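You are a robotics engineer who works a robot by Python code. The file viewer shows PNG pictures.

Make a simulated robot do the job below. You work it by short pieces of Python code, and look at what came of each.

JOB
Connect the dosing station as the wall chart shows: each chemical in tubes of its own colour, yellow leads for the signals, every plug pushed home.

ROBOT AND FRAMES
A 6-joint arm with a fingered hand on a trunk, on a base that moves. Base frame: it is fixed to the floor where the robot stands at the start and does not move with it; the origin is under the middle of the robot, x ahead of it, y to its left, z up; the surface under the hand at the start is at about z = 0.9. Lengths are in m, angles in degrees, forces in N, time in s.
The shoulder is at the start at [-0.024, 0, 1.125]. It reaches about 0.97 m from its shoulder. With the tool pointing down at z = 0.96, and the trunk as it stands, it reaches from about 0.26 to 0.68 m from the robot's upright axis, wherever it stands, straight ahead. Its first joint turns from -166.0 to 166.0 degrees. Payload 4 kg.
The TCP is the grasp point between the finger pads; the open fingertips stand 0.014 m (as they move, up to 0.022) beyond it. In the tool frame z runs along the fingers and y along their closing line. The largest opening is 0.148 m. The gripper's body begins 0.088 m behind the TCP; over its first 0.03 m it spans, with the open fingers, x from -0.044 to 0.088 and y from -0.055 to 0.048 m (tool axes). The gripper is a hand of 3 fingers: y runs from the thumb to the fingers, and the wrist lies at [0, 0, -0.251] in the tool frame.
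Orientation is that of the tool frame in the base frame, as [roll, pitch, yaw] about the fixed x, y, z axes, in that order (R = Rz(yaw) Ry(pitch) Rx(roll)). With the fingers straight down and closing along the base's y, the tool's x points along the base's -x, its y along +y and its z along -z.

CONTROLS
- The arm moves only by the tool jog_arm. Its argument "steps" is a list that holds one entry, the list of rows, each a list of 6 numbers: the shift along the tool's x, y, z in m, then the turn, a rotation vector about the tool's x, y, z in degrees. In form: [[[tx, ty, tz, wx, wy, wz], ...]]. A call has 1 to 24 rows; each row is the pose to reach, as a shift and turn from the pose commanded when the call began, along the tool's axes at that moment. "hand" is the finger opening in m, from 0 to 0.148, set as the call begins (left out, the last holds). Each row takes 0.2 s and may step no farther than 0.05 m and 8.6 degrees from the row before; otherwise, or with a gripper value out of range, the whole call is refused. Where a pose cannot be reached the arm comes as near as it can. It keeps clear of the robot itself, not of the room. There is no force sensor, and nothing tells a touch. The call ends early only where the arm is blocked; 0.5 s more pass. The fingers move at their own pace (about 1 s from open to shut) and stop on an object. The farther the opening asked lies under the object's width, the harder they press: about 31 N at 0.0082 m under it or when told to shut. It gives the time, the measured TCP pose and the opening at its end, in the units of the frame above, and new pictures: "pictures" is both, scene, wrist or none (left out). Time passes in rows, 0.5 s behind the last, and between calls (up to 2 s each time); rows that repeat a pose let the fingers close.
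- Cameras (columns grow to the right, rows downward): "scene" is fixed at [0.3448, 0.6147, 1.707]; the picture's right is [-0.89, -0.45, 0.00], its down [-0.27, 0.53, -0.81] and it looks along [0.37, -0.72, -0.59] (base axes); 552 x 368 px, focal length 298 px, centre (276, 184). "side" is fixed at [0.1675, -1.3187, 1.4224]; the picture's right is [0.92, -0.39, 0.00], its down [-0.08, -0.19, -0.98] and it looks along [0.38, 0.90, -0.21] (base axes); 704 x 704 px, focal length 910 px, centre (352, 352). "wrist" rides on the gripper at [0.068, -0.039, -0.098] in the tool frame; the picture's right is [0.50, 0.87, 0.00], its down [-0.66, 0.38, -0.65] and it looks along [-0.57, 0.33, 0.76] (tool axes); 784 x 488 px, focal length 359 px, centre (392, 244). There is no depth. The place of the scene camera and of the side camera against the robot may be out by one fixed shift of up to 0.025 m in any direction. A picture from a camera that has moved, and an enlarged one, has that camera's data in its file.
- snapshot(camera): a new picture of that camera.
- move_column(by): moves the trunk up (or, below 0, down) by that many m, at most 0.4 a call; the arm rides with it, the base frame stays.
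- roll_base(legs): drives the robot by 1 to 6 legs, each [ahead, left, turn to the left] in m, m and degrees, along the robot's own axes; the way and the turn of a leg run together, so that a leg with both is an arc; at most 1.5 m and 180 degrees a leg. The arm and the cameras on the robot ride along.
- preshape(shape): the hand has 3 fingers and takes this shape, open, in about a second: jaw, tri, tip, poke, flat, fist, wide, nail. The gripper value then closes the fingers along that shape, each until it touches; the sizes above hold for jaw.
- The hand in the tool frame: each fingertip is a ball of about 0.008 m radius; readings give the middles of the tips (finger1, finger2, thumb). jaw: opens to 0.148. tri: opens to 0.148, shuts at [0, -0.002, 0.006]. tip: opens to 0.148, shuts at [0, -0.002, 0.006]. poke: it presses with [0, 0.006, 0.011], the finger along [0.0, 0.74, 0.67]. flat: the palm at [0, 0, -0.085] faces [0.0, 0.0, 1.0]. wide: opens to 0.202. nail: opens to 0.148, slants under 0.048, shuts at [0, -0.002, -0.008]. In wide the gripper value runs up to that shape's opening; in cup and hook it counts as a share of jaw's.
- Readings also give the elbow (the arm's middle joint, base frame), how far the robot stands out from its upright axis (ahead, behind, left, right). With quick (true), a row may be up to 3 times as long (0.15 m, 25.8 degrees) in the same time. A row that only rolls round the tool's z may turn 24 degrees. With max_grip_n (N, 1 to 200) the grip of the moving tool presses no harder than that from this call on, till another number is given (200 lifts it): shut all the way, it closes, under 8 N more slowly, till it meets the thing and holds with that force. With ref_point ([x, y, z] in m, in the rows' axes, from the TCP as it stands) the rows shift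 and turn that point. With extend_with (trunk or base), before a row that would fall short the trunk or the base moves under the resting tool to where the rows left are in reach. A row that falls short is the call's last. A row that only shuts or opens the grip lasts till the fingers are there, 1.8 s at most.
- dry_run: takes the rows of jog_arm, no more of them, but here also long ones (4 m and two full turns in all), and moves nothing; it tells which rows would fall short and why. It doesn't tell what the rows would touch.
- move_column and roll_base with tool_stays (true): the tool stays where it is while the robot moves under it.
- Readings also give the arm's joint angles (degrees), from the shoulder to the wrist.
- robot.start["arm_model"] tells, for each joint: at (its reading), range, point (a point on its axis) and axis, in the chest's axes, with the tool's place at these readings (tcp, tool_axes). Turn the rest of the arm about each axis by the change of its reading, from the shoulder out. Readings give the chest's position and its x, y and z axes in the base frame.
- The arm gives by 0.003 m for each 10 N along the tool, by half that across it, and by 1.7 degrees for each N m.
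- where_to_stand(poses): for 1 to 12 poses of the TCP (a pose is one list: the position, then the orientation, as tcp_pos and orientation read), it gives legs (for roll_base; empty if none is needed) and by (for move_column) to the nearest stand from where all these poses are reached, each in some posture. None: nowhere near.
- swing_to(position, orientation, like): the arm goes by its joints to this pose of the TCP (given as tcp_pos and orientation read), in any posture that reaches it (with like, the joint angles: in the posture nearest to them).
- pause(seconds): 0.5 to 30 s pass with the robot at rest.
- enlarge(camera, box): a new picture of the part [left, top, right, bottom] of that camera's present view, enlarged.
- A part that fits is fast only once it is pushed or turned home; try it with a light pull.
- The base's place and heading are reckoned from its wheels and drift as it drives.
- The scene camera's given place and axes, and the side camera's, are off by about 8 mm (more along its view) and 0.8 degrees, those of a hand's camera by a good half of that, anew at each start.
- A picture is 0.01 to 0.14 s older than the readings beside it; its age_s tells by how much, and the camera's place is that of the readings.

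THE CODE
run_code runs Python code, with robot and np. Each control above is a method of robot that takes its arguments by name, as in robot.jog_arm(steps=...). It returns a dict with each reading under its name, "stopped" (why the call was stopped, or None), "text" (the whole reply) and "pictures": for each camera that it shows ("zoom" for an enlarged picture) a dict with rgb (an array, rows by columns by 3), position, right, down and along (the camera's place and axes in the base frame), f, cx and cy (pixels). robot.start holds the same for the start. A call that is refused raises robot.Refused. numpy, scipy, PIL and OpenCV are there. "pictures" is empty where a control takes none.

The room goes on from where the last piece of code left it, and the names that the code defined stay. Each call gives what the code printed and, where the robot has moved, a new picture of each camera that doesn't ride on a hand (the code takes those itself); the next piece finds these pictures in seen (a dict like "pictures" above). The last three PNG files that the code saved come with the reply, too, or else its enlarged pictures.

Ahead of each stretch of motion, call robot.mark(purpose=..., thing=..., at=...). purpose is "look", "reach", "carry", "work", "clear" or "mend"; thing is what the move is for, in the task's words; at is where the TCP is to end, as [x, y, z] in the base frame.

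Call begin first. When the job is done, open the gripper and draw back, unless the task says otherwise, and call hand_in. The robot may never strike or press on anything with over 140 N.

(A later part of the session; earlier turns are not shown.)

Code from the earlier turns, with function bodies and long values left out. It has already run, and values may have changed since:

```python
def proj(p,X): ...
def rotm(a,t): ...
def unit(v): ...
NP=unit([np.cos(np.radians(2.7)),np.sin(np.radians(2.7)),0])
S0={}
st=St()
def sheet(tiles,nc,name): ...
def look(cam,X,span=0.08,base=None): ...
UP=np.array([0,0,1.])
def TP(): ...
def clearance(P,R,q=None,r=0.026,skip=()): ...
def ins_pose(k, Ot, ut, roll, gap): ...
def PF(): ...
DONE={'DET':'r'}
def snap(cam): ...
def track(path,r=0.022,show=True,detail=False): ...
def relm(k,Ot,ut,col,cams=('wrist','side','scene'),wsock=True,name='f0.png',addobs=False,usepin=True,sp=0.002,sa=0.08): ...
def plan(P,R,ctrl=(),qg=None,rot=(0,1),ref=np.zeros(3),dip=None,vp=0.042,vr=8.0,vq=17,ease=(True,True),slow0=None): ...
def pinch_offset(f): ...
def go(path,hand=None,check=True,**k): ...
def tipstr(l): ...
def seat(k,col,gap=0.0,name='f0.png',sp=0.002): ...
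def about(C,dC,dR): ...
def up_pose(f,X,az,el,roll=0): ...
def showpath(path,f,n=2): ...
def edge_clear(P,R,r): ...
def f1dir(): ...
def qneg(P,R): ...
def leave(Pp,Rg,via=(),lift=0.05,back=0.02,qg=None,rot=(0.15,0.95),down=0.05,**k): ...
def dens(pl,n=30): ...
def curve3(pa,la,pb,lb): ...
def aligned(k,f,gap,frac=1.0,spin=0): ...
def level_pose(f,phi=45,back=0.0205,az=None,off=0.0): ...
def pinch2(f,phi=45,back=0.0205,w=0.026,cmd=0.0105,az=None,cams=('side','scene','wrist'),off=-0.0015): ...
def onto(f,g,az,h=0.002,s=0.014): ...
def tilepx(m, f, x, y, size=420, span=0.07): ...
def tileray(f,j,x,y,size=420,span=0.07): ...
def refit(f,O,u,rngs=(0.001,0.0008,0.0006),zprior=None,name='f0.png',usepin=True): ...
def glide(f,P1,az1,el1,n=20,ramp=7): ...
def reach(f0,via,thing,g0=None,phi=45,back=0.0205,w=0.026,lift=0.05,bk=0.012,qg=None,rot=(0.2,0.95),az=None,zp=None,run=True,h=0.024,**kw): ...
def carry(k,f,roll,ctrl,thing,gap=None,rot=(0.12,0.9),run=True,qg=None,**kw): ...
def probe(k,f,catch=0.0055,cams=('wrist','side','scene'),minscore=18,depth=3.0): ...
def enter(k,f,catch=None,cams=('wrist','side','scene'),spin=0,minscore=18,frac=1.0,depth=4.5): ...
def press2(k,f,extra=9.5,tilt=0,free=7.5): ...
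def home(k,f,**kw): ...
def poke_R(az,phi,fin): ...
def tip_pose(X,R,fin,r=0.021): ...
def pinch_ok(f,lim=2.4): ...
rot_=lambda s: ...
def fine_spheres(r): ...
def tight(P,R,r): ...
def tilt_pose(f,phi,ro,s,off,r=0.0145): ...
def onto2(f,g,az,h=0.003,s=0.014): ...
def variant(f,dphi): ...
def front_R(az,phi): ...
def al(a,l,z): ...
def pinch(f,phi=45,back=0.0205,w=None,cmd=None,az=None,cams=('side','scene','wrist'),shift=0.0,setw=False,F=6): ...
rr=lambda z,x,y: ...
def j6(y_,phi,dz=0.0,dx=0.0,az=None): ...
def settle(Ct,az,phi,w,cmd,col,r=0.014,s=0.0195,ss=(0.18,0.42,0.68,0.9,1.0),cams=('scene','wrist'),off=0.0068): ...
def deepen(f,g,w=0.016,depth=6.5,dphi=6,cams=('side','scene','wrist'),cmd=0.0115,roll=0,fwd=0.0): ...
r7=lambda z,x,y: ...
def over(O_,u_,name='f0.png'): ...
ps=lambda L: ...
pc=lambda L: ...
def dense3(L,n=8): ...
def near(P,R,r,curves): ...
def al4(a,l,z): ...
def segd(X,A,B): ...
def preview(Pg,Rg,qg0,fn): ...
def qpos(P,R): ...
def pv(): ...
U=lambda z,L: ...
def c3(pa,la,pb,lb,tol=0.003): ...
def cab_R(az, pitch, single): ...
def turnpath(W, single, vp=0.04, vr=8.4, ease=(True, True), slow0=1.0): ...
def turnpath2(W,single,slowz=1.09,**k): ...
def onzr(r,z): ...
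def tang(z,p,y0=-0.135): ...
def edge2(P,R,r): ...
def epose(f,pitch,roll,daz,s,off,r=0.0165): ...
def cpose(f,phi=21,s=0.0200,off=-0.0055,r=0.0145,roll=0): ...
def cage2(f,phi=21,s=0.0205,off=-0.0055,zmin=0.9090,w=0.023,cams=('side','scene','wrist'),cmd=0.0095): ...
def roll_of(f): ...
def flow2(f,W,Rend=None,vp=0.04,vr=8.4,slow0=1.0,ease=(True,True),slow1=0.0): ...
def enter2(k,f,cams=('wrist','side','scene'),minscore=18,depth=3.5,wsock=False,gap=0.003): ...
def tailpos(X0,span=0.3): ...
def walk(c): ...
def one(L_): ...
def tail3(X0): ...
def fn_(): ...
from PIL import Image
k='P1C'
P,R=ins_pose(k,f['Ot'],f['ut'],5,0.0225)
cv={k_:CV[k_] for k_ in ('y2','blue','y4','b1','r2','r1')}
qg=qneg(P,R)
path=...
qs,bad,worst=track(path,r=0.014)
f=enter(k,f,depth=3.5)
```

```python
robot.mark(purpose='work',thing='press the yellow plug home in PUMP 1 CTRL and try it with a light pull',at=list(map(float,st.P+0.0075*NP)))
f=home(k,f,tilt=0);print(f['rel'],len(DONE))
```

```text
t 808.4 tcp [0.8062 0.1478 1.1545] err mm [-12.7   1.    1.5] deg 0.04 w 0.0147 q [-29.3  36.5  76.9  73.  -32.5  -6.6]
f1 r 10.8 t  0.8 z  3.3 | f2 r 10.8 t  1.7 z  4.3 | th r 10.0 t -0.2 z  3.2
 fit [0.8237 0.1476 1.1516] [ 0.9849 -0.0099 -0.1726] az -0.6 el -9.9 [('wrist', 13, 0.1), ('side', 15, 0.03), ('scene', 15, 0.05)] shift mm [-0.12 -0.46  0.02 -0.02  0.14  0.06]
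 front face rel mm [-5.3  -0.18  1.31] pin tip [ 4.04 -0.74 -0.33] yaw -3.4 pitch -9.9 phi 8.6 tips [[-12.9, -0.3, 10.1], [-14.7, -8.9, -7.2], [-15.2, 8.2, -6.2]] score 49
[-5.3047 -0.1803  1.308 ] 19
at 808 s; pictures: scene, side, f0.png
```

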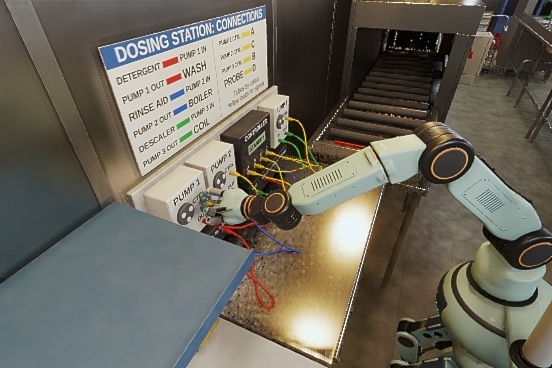

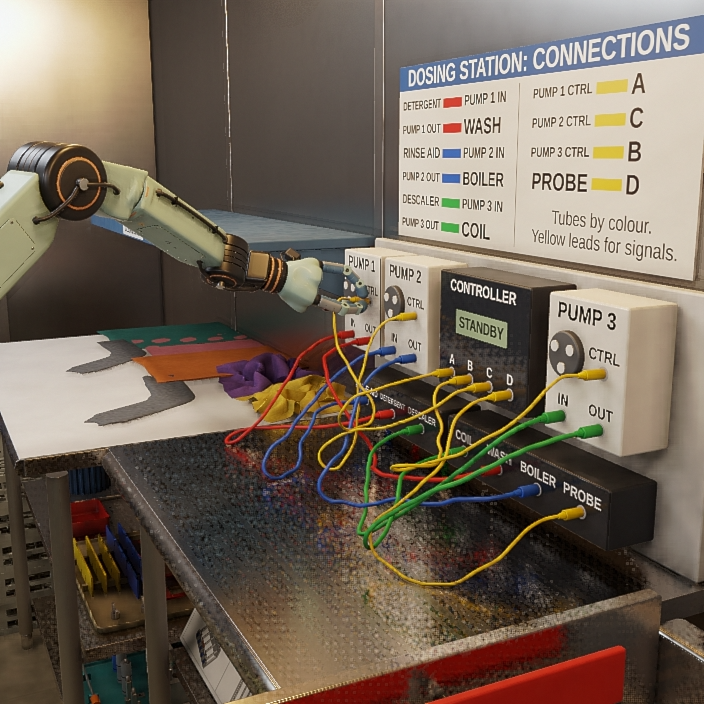

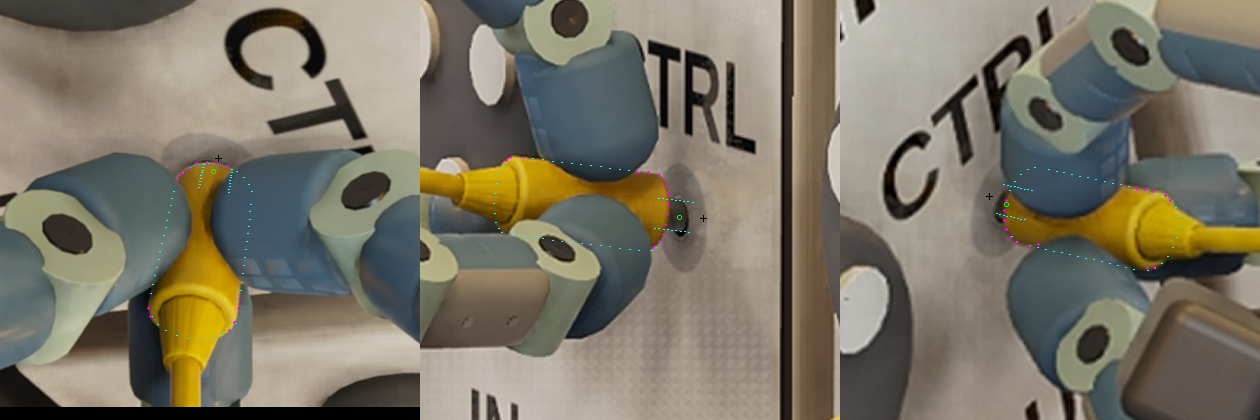

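```python
print(st.r['text'][:1500])
f2_=relm(k,f['Ot'],f['ut'],'y',wsock=False,usepin=False,sp=0.002,sa=0.1,name='f0.png')
z1=look('side',S0[k]-0.012*NP,0.05);Image.fromarray(z1['rgb']).save('f1.png')
```

```text
time: 808.4
tcp_pos: [0.8065, 0.1473, 1.1548]
orientation: [121.1, -52.3, 62.1]
width: 0.0147
shape: jaw
fingertips: [[0.009, 0.0061, 0.0033], [-0.0102, 0.0039, 0.0043], [-0.0002, -0.01, 0.0032]]
joint angles: [-29.3, 36.5, 0.0, 76.9, 73.0, -32.5, -6.6]
elbow: [0.2987, -0.0056, 1.3707]
joints allow a turn about the tool's z of: [180.0, -160.0]
trunk travel left (down, up): [-0.275, 0.042]
robot x, y, heading: [0.0681, -0.1276, -0.1]
stands out: [0.755, 0.28, 0.379, 0.26]
chest position: [0.0105, -0.1304, 1.1296]
chest axes: [[0.9917, 0.001, -0.1288], [-0.001, 1.0, 0.0002], [0.1288, -0.0001, 0.9917]]
 fit [0.8237 0.1476 1.1517] [ 0.9849 -0.0093 -0.1727] az -0.5 el -9.9 [('wrist', 13, 0.07), ('side', 15, 0.03), ('scene', 15, 0.05)] shift mm [-0.12 -0.44  0.02 -0.02  0.14  0.06]
 front face rel mm [-5.34 -0.18  1.31] pin tip [ 4.   -0.74 -0.33] yaw -3.4 pitch -9.9 phi 8.6 tips [[-12.9, -0.3, 10.1], [-14.7, -8.9, -7.2], [-15.2, 8.2, -6.2]] score 55
at 808 s; pictures: f0.png, f1.png
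```

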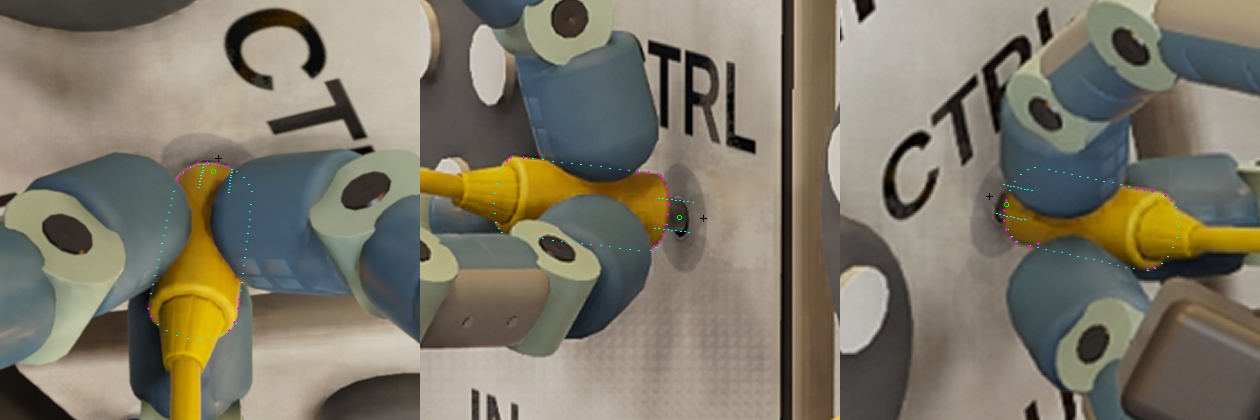

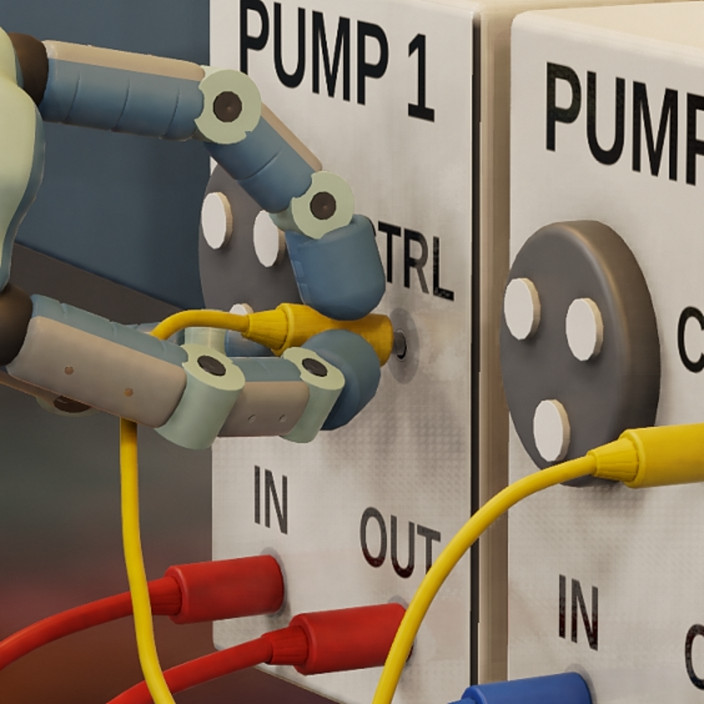

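```python
f=f2_
E=np.array([-12.7,1.0,1.5])*1e-3   # measured minus commanded
s_=0.0143;C=f['O']-s_*f['u'];dC=C-S0[k];dC=-(dC-NP*(dC@NP));print(np.round(PF().T@dC*1e3,2))
z=st.R[:,2];print('hand axis',np.round(np.degrees(np.arcsin((PF().T@z)[1:])),1))
zt=unit(NP-np.tan(np.radians(6.0))*UP);ax=np.cross(z,zt);ang=np.arcsin(np.linalg.norm(ax));print(np.degrees(ang))
path=[]
for a,back in ((0.2,6.0),(0.55,2.0),(0.85,1.2),(1.0,1.2)):
    P_,R_=about(C,a*dC+back*1e-3*NP,rotm(unit(ax),a*ang));path.append((P_+E,R_))
print(clearance(path[-1][0]-E,path[-1][1],r=0.012),near(path[-1][0]-E,path[-1][1],0.012,cv))
robot.mark(purpose='mend',thing='straighten the cocked yellow plug in PUMP 1 CTRL',at=list(map(float,path[-1][0]-E)))
go(path,check=False);print(tipstr(st.r),np.round((st.P-(path[-1][0]-E))*1e3,1))
f=seat(k,'y',0.0052,sp=0.003)
```

```text
[-0.   -0.66 -3.78]
hand axis [ -4.9 -18.4]
13.38121613814672
{'panel': (0.0049, 'f1tip'), 'headP1I': (0.0154, 'thdip')} []
 t 809.5 tcp [0.806  0.1464 1.1485] err mm [11.3 -1.5 -3. ] deg 0.12 w 0.0146 q [-27.7  37.3  86.   39.  -42.   25.5]
f1 r 11.4 t  2.1 z  3.3 | f2 r 10.8 t  1.7 z  4.3 | th r 10.0 t -0.2 z  3.2 [-1.4 -0.5 -1.5]
 fit [0.8242 0.1472 1.15  ] [0.9985 0.0458 0.0296] az 2.6 el 1.7 [('wrist', 13, 0.11), ('side', 18, 0.06), ('scene', 17, 0.11)] shift mm [ 0.22 -0.33  0.01  0.01  0.06  0.04]
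 front face rel mm [-4.85 -0.69 -0.31] pin tip [ 4.65 -0.73 -0.03] yaw -0.2 pitch 1.7 phi 7.7 tips [[-13.4, -1.5, 9.9], [-14.8, -8.6, -8.0], [-15.8, 8.5, -6.9]] score 59
at 810 s; pictures: scene, side, f0.png
```

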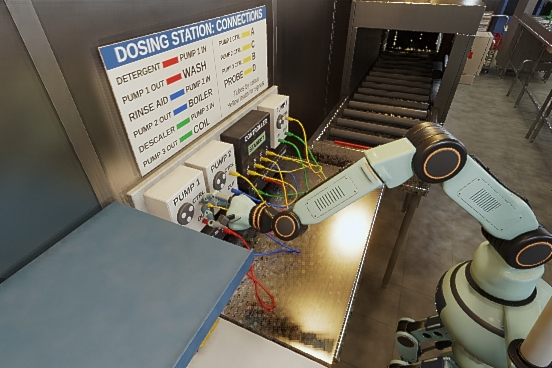

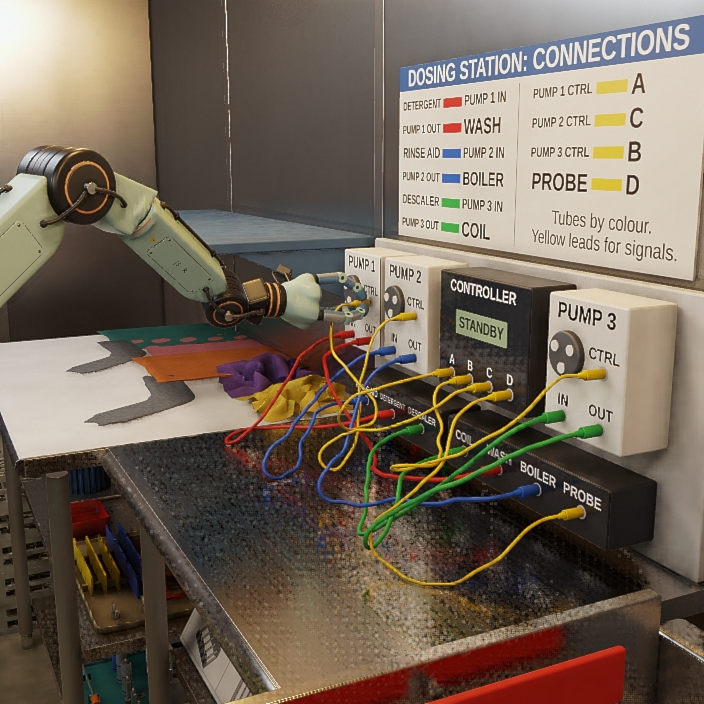

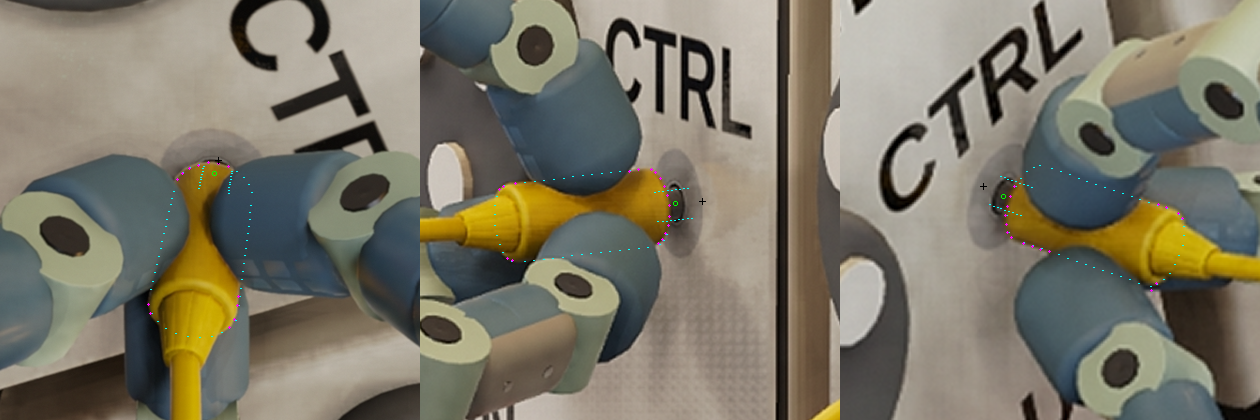

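```python
robot.mark(purpose='work',thing='press the yellow plug home in PUMP 1 CTRL and try it with a light pull',at=list(map(float,st.P+0.0049*NP)))
f['rel'][2]=0.0
f=home(k,f,tilt=0,extra=8.3);print(f['rel'],len(DONE))
```

```text
t 811.2 tcp [0.8114 0.1473 1.1495] err mm [-7.7 -0.3  1. ] deg 0.15 w 0.0147 q [-27.4  38.3  84.   39.5 -41.   24.6]
f1 r  9.8 t  2.2 z  3.7 | f2 r 11.2 t  2.3 z  4.5 | th r 10.0 t -0.2 z  3.2
 fit [0.8291 0.1477 1.1501] [0.9996 0.0264 0.0077] az 1.5 el 0.4 [('wrist', 11, 0.05), ('side', 17, 0.04), ('scene', 16, 0.09)] shift mm [-0.1  -0.69  0.03 -0.02  0.2   0.1 ]
 front face rel mm [ 0.11 -0.4  -0.21] pin tip [ 9.6  -0.62 -0.14] yaw -1.4 pitch 0.4 phi 6.6 tips [[-12.9, -1.6, 8.9], [-13.9, -8.8, -8.2], [-15.4, 8.4, -6.3]] score 60
 t 812.3 tcp [0.8093 0.1473 1.1499] err mm [9.3 0.7 0.4] deg 0.21 w 0.013 q [-27.6  37.6  85.3  39.1 -41.8  25.3]
f1 r 12.6 t  1.6 z  4.5 | f2 r 12.8 t  2.3 z  5.4 | th r 12.9 t  0.4 z  5.3
 fit [0.8292 0.1479 1.1501] [0.9997 0.0253 0.0045] az 1.4 el 0.3 [('wrist', 15, 0.05), ('side', 20, 0.08), ('scene', 19, 0.08)] shift mm [-0.26 -0.17  0.03 -0.03  0.11  0.08]
 front face rel mm [ 0.15 -0.23 -0.2 ] pin tip [ 9.65 -0.46 -0.16] yaw -1.4 pitch 0.3 phi 6.3 tips [[-14.0, -1.0, 12.0], [-15.1, -10.1, -8.6], [-15.6, 11.2, -7.2]] score 72
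DONE P1C 20
[ 0.1529 -0.2254 -0.2029] 20
at 812 s; pictures: scene, side, f0.png
```

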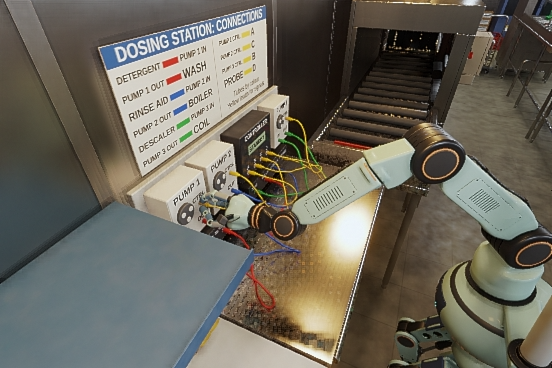

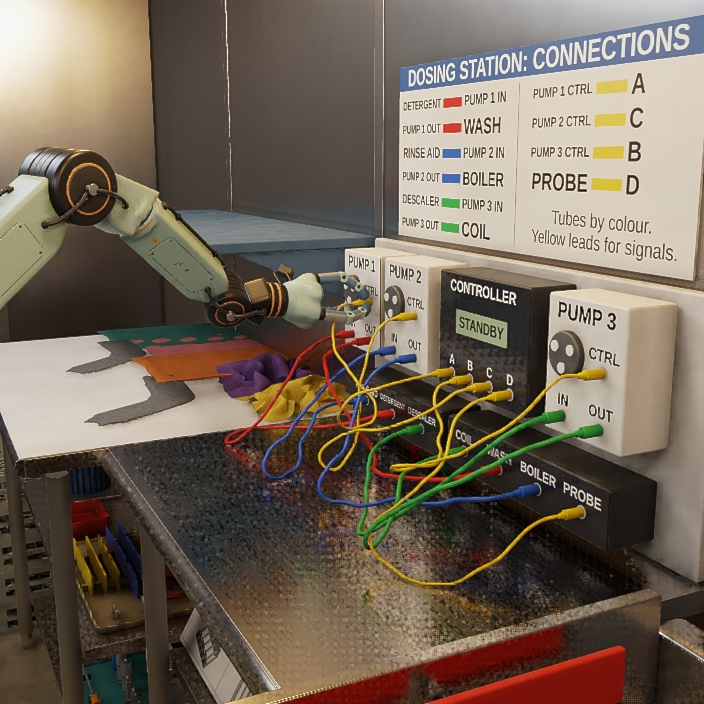

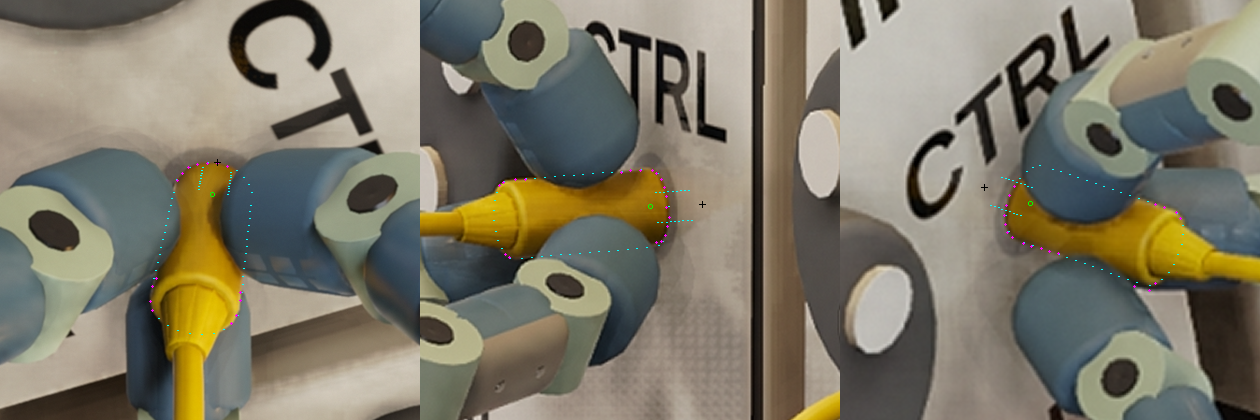

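```python
from PIL import ImageDraw
def allplugs(cam,name,keys,span=0.06,size=300,nc=5):
    tl=[]
    for kk in keys:
        X=S0[kk]-0.010*NP;p=look(cam,X,span);c=proj(p,X);h=p['f']*span/2/((X-p['position'])@p['along'])
        im=Image.fromarray(p['rgb']).transform((size,size),Image.EXTENT,(c[0]-h,c[1]-h,c[0]+h,c[1]+h),Image.BICUBIC);d=ImageDraw.Draw(im);d.rectangle([0,0,60,14],fill='black');d.text((3,1),kk,fill='white');tl.append(im)
    sheet(tl,nc,name)
keys=['P1I','P1O','P1C','P2I','P2O','P2C','P3I','P3O','P3C','A','B','C','D','RINSE','DET','DESC','COIL','WASH','BOILER','PROBE']
allplugs('side','f1.png',keys)
za=look('side',np.array([0.72,-0.12,1.03]),0.62);Image.fromarray(za['rgb']).resize((1100,1100),Image.LANCZOS).save('f2.png')
```

```text
at 812 s; pictures: f1.png, f2.png
```

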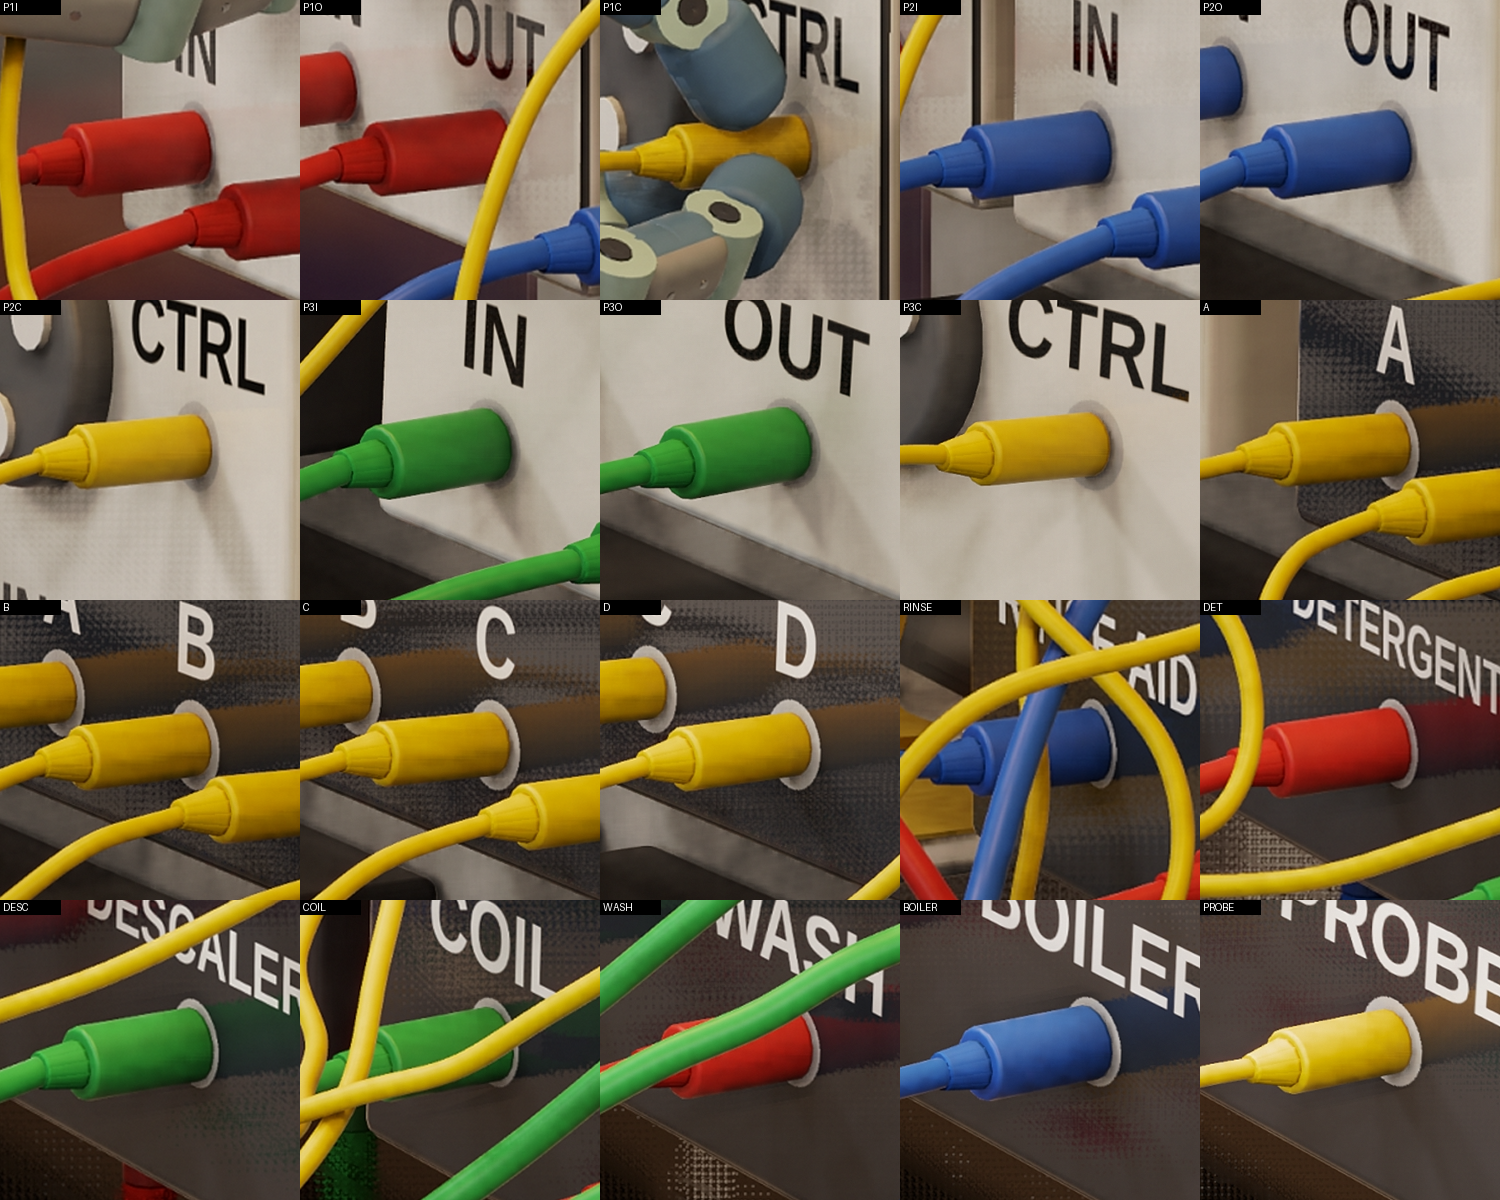

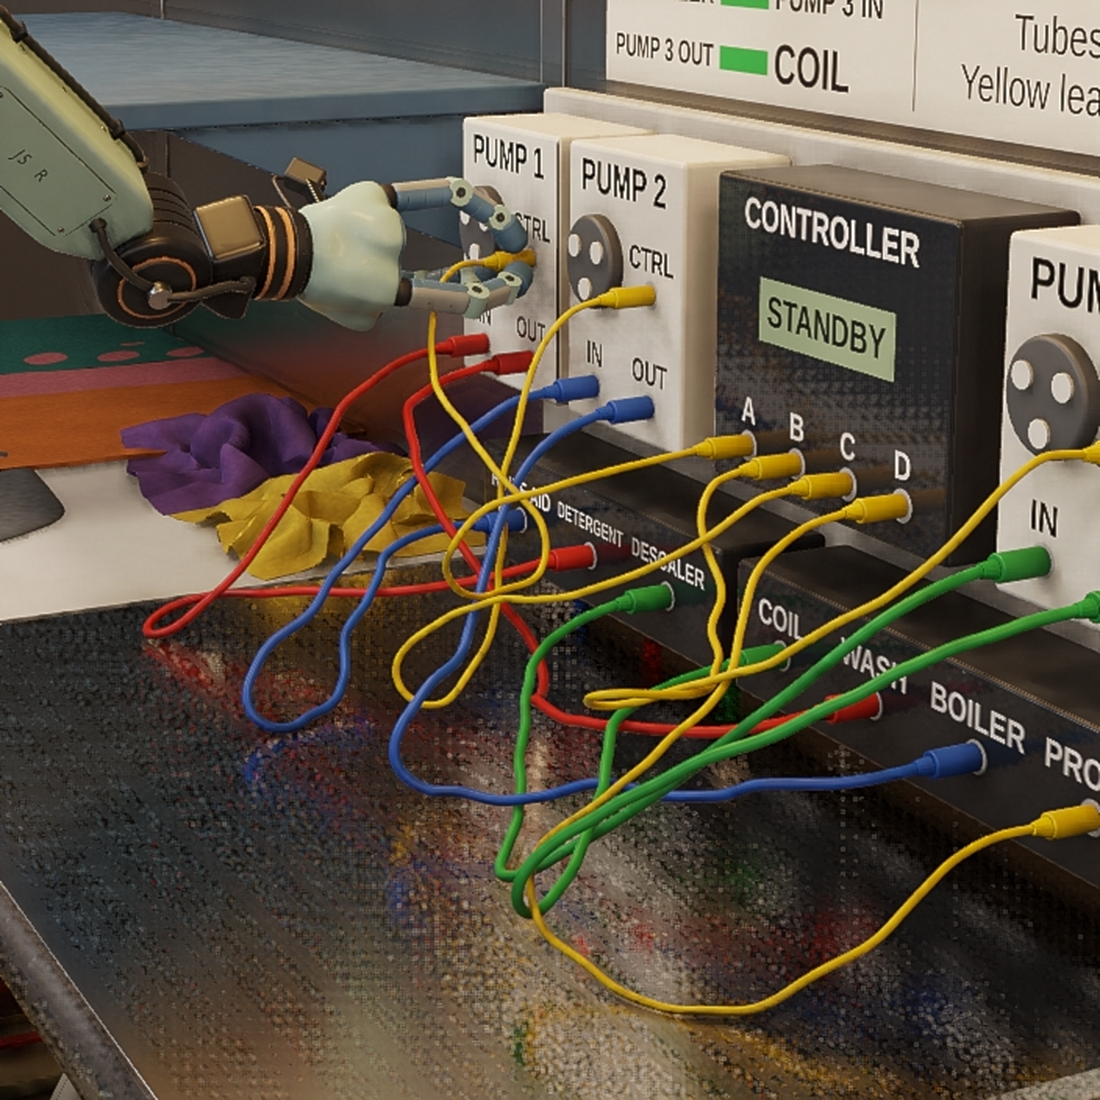

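```python
import io,contextlib
def gapof(kk,name='f0.png'):
    O=S0[kk]-0.0005*NP
    with contextlib.redirect_stdout(io.StringIO()):
        g=relm(kk,st.R.T@(O-st.P),st.R.T@NP,DONE[kk],cams=('side','scene'),wsock=False,usepin=False,name=name,sp=0.002,sa=0.03)
    return g
for kk in keys:
    try:
        g=gapof(kk,name='f1.png' if kk=='P3C' else 'tmp.jpg');print(kk,np.round(g['rel'],2),round(g['score']),np.round(np.degrees(np.arcsin((PF().T@g['u'])[1:])),1))
    except Exception as e: print(kk,'ERR',e)
tl=[]
for kk in ('P3C','D','PROBE'):
    for cam in ('side','scene'):
        X=S0[kk]-0.006*NP;span=0.04;p=look(cam,X,span);c=proj(p,X);h=p['f']*span/2/((X-p['position'])@p['along'])
        tl.append(Image.fromarray(p['rgb']).transform((400,400),Image.EXTENT,(c[0]-h,c[1]-h,c[0]+h,c[1]+h),Image.BICUBIC))
sheet([tl[i] for i in (0,2,4,1,3,5)],3,'f2.png')
```

```text
P1I [ 5.01 10.33 -2.57] 45 [1.3 0.8]
P1O [-0.   -0.26 -0.09] 56 [1.6 0.5]
P1C [ 0.17 -0.1  -0.22] 51 [-1.1  0.2]
P2I [ 1.83  3.3  -1.02] 32 [0.3 1.7]
P2O [ 0.07  0.01 -0.3 ] 60 [1.5 1.3]
P2C [ 0.26  0.02 -0.14] 84 [ 0.3 -0.1]
P3I [ 0.12  0.41 -0.3 ] 79 [-0.7  1. ]
P3O [ 0.3   0.43 -0.33] 81 [-0.2  0.9]
P3C [-0.13  0.62  0.11] 73 [-1.9 -1.3]
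A [-0.11 -0.32  0.2 ] 79 [ 1.4 -2. ]
B [ 0.12 -0.15  0.13] 81 [ 0.6 -0.3]
C [-0.22 -0.24  0.34] 82 [-0.1 -1.8]
D [ 0.01 -0.23  0.09] 78 [ 0.7 -0.4]
RINSE [-0.75 -1.41  0.44] 29 [ 1.5 -0.4]
DET [-0.09 -0.37  0.14] 78 [-2.1  1. ]
DESC [ 3.66  5.68 -2.16] 46 [-0.3  0.7]
COIL [-0.08 -0.52  0.03] 62 [-0.2  1.1]
WASH [ 0.02 -0.26  0.29] 57 [-2.4  1. ]
BOILER [-0.12 -0.15  0.13] 58 [-3.   1.3]
PROBE [-0.17 -0.2   0.18] 68 [ 1.7 -1.8]
at 812 s; pictures: f1.png, f2.png
```

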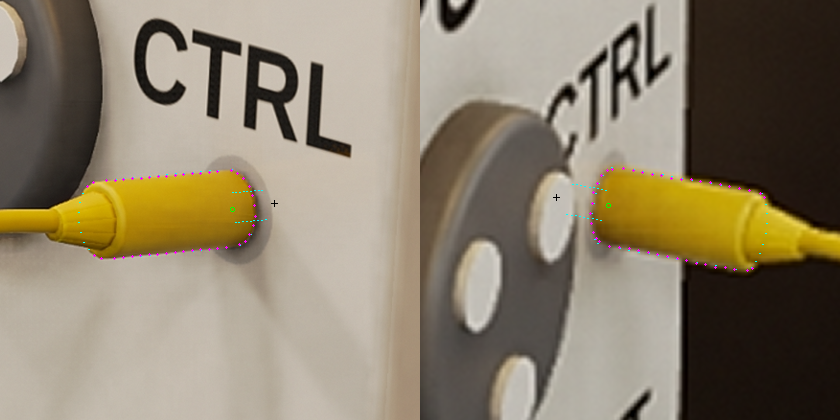

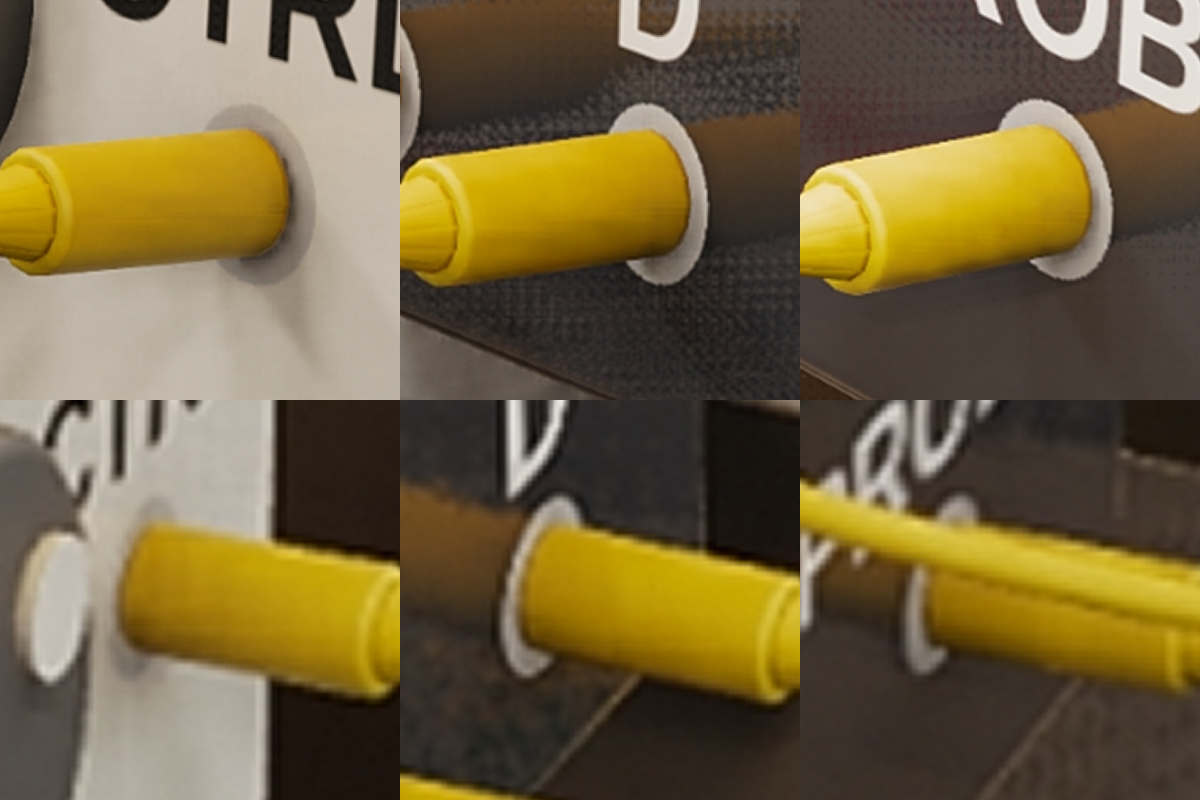

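```python
st.target='P1C'
Pe=np.array([0.60,0.07,1.26]);Re=st.R.copy()
path=plan(Pe,Re,ctrl=[st.P+0.06*f1dir()-0.02*NP,st.P+0.085*f1dir()-0.07*NP],vp=0.035,slow0=1.5)
qs,bad,worst=track(path,r=0.022)
for P_,R_ in path: print(np.round(PF().T@(P_-S0['P1C'])*1e3))
print(clearance(Pe,Re,qs[-1],r=0.082))
if not bad:
    robot.mark(purpose='clear',thing='yellow plug in PUMP 1 CTRL',at=list(map(float,Pe)))
    n1=next(i for i,(P_,R_) in enumerate(path) if (S0['P1C']-P_)@NP>0.07)+1
    go(path[:n1],hand=0.027,max_grip_n=15)
    go(path[n1:],hand=0.12)
    st.target=None
    allplugs('side','f1.png',keys);allplugs('scene','f2.png',keys)
    for kk in keys:
        g=gapof(kk,name='tmp.jpg');print(kk,np.round(g['rel'],2),round(g['score']))
```

```text
rows 11 q end [-34.   0. 127.  44. -48.  24.] min|J6| 41 bad [] clear {'panel': (0.0041, 'f1tip', 0), 'headP1I': (0.01, 'thtip', 1), 'headP2I': (0.0267, 'f2dip', 0)}
[-22.   0.   5.]
[-27.   1.  16.]
[-39.   1.  36.]
[-63.  -2.  58.]
[-91.  -9.  73.]
[-121.  -18.   84.]
[-150.  -29.   92.]
[-180.  -42.   99.]
[-206.  -54.  105.]
[-224.  -62.  108.]
[-233.  -67.  110.]
{}
 t 813.8 tcp [0.7359 0.1342 1.2233] err mm [-2.5 -0.4  0.1] deg 0.13 w 0.0254 q [-30.7  22.4  99.7  43.2 -42.9  21.8]
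 t 815.3 tcp [0.602  0.0715 1.2609] err mm [2.  1.5 0.9] deg 0.16 w 0.1156 q [-33.3   0.3 126.   43.4 -47.5  23.6]
P1I [ 4.83  9.95 -2.49] 45
P1O [-0.02 -0.16 -0.16] 82
P1C [ 0.21  0.09 -0.03] 84
P2I [ 0.12  0.13 -0.32] 59
P2O [ 0.07  0.01 -0.3 ] 60
P2C [ 0.26  0.02 -0.14] 84
P3I [ 0.13  0.43 -0.31] 79
P3O [ 0.3   0.43 -0.32] 80
P3C [-0.14  0.62  0.11] 73
A [-0.1  -0.26  0.24] 80
B [ 0.12 -0.14  0.13] 81
C [-0.2  -0.27  0.34] 80
D [ 0.01 -0.26  0.11] 78
RINSE [-0.09  0.01  0.  ] 28
DET [-0.12 -0.57  0.21] 69
DESC [-0.05 -0.57  0.03] 77
COIL [-0.09 -0.51  0.03] 62
WASH [ 1.04  1.23 -0.39] 56
BOILER [-0.13 -0.12  0.11] 58
PROBE [-1.04 -1.22  0.74] 55
at 815 s; pictures: scene, side, f1.png, f2.png
```

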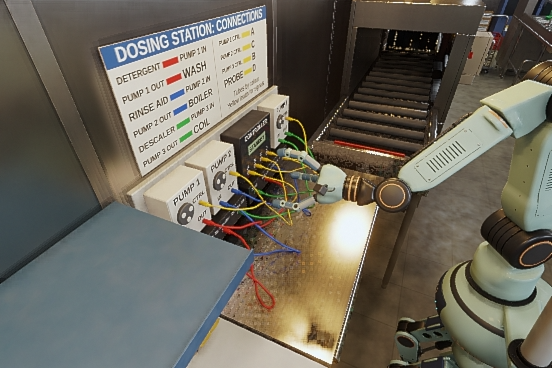

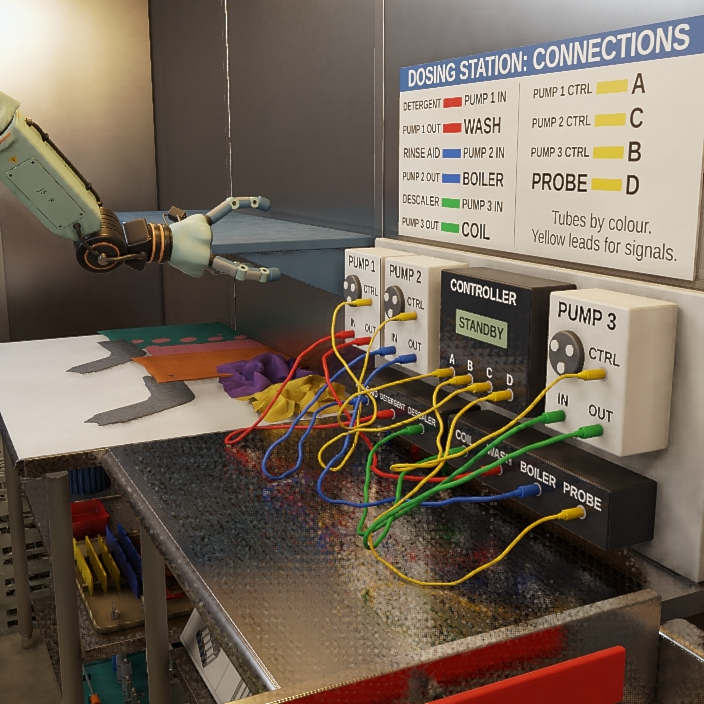

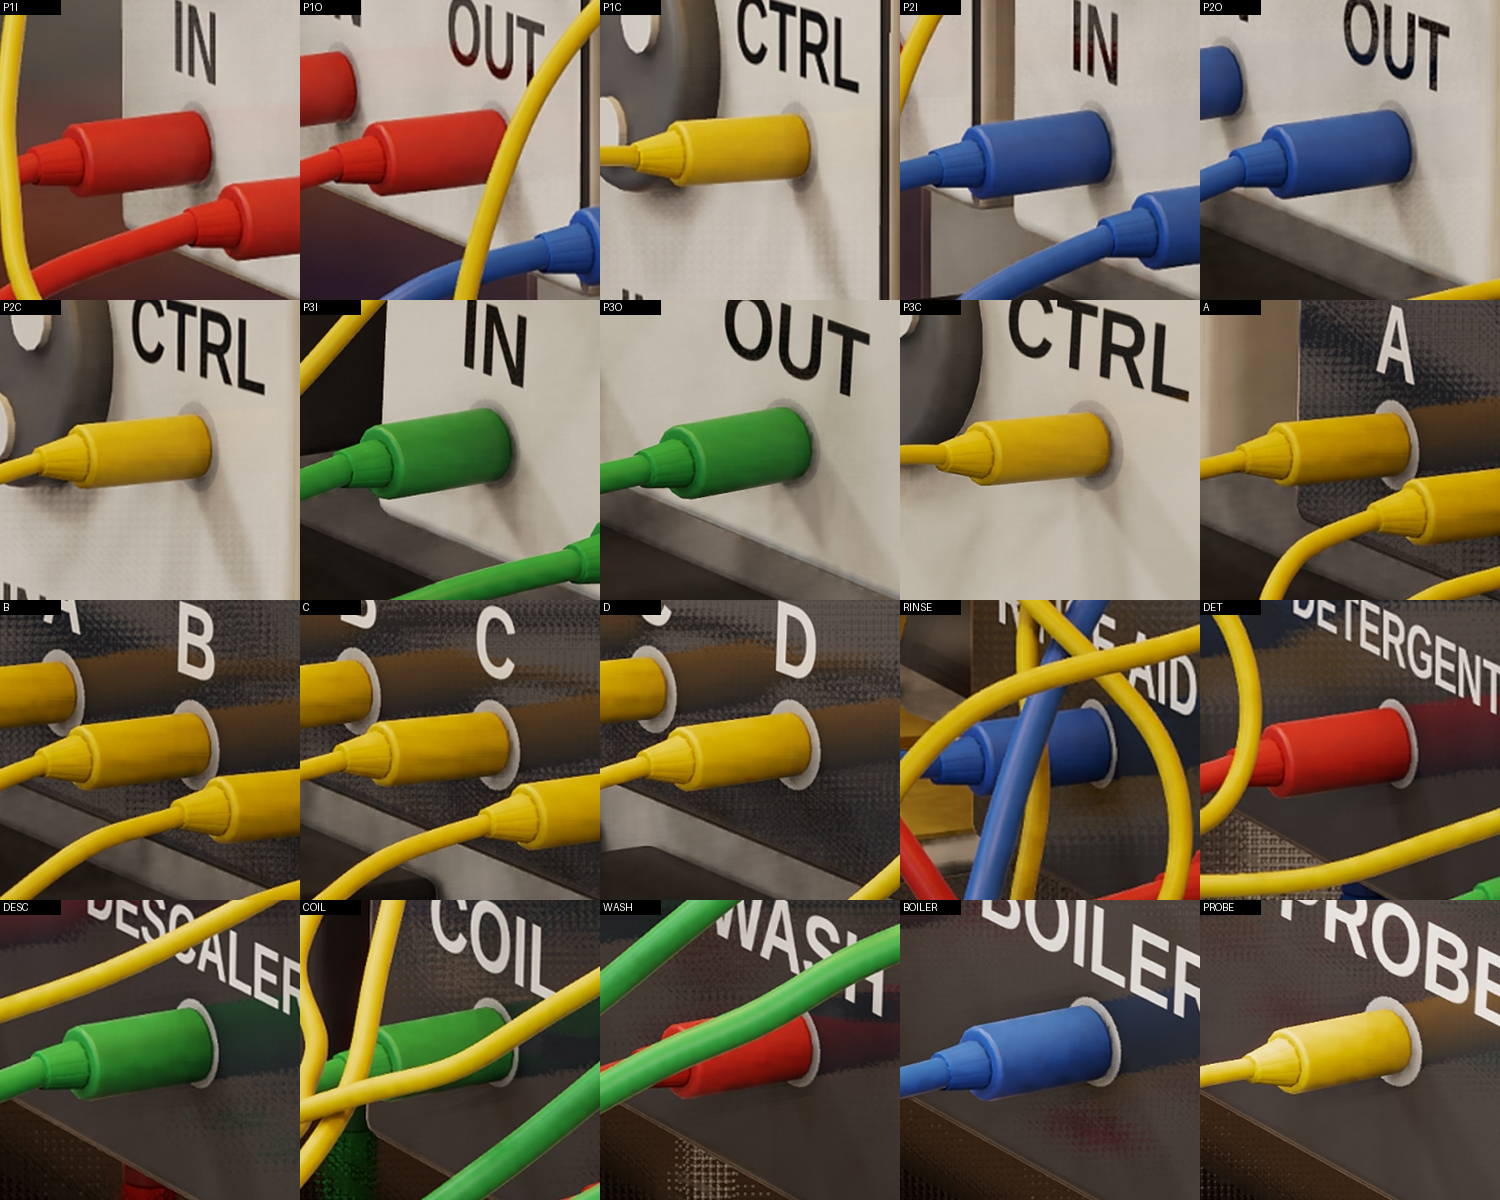

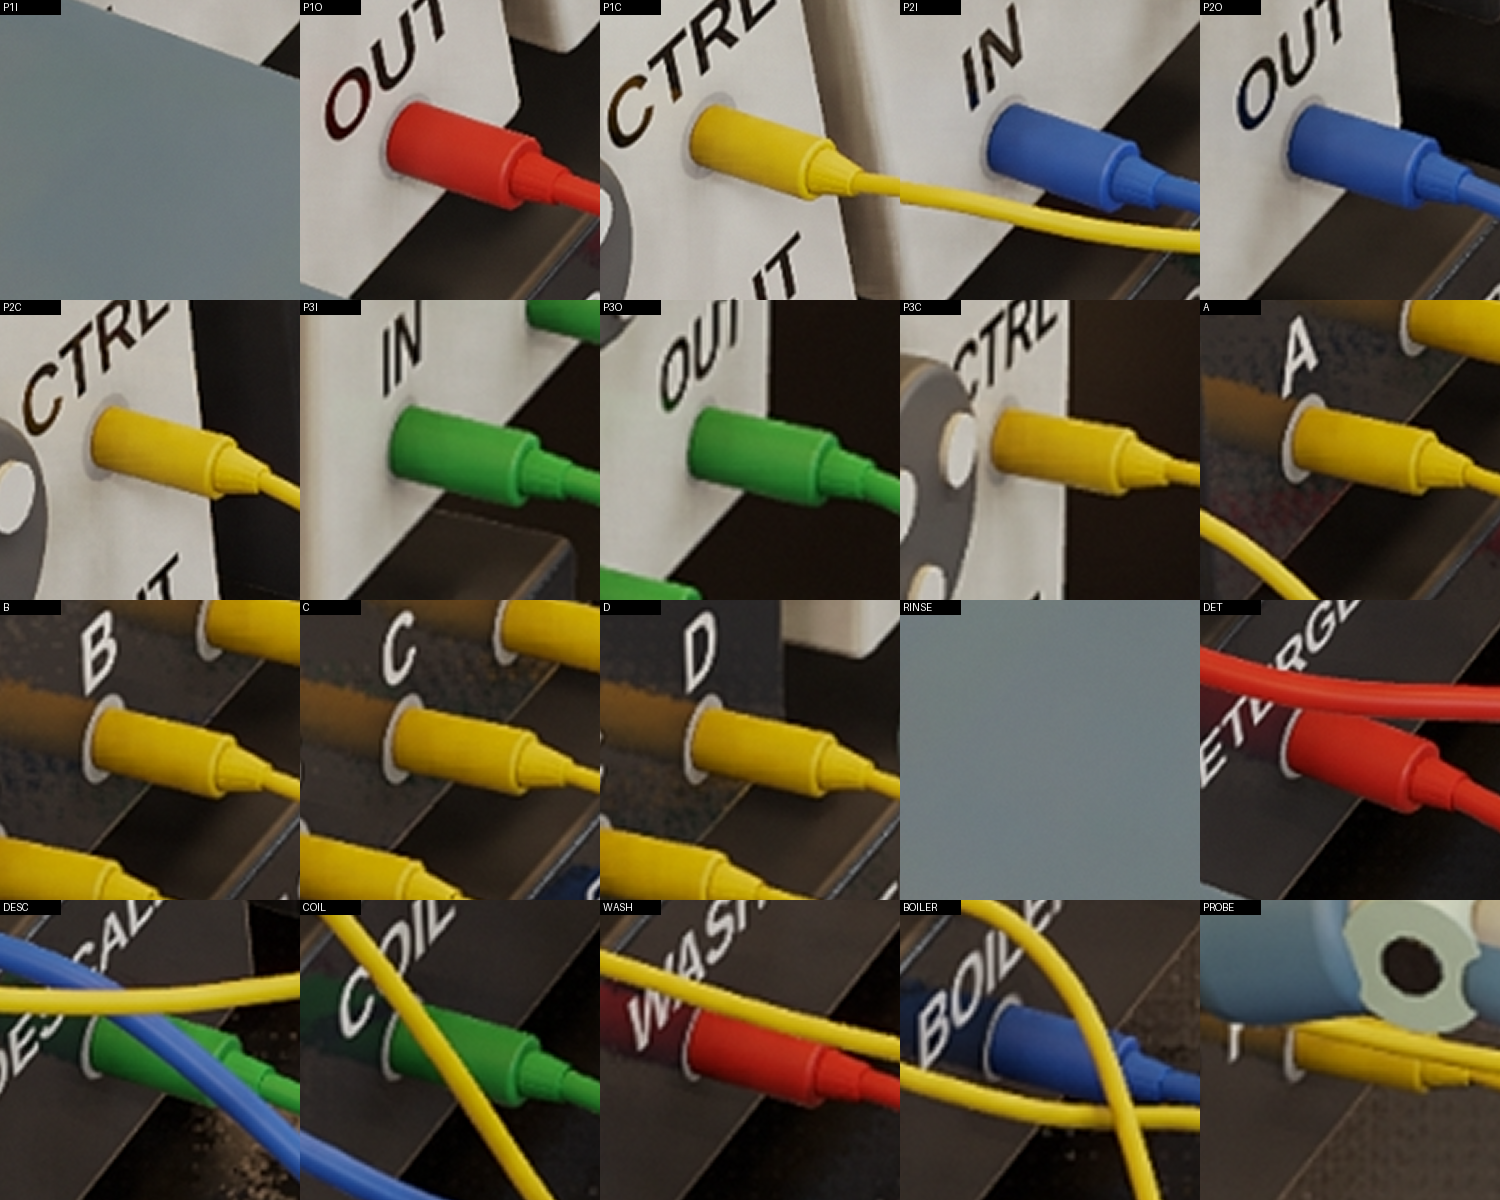

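```python
za=look('side',np.array([0.73,-0.20,1.02]),0.60);Image.fromarray(za['rgb']).resize((1200,1200),Image.LANCZOS).save('f0.png')
zb=look('scene',np.array([0.72,-0.13,1.02]),0.50);Image.fromarray(zb['rgb']).resize((1380,920),Image.LANCZOS).save('f1.png')
w=snap('wrist');zc=robot.enlarge(camera='side',box=[390,10,704,290])['pictures']['zoom']
a=Image.fromarray(w['rgb']).resize((1176,732),Image.LANCZOS);b=Image.fromarray(zc['rgb']);b=b.resize((int(b.size[0]*732/b.size[1]),732))
im=Image.new('RGB',(a.size[0]+b.size[0],732));im.paste(a,(0,0));im.paste(b,(a.size[0],0));im.save('f2.png')
```

```text
at 815 s; pictures: f0.png, f1.png, f2.png
```

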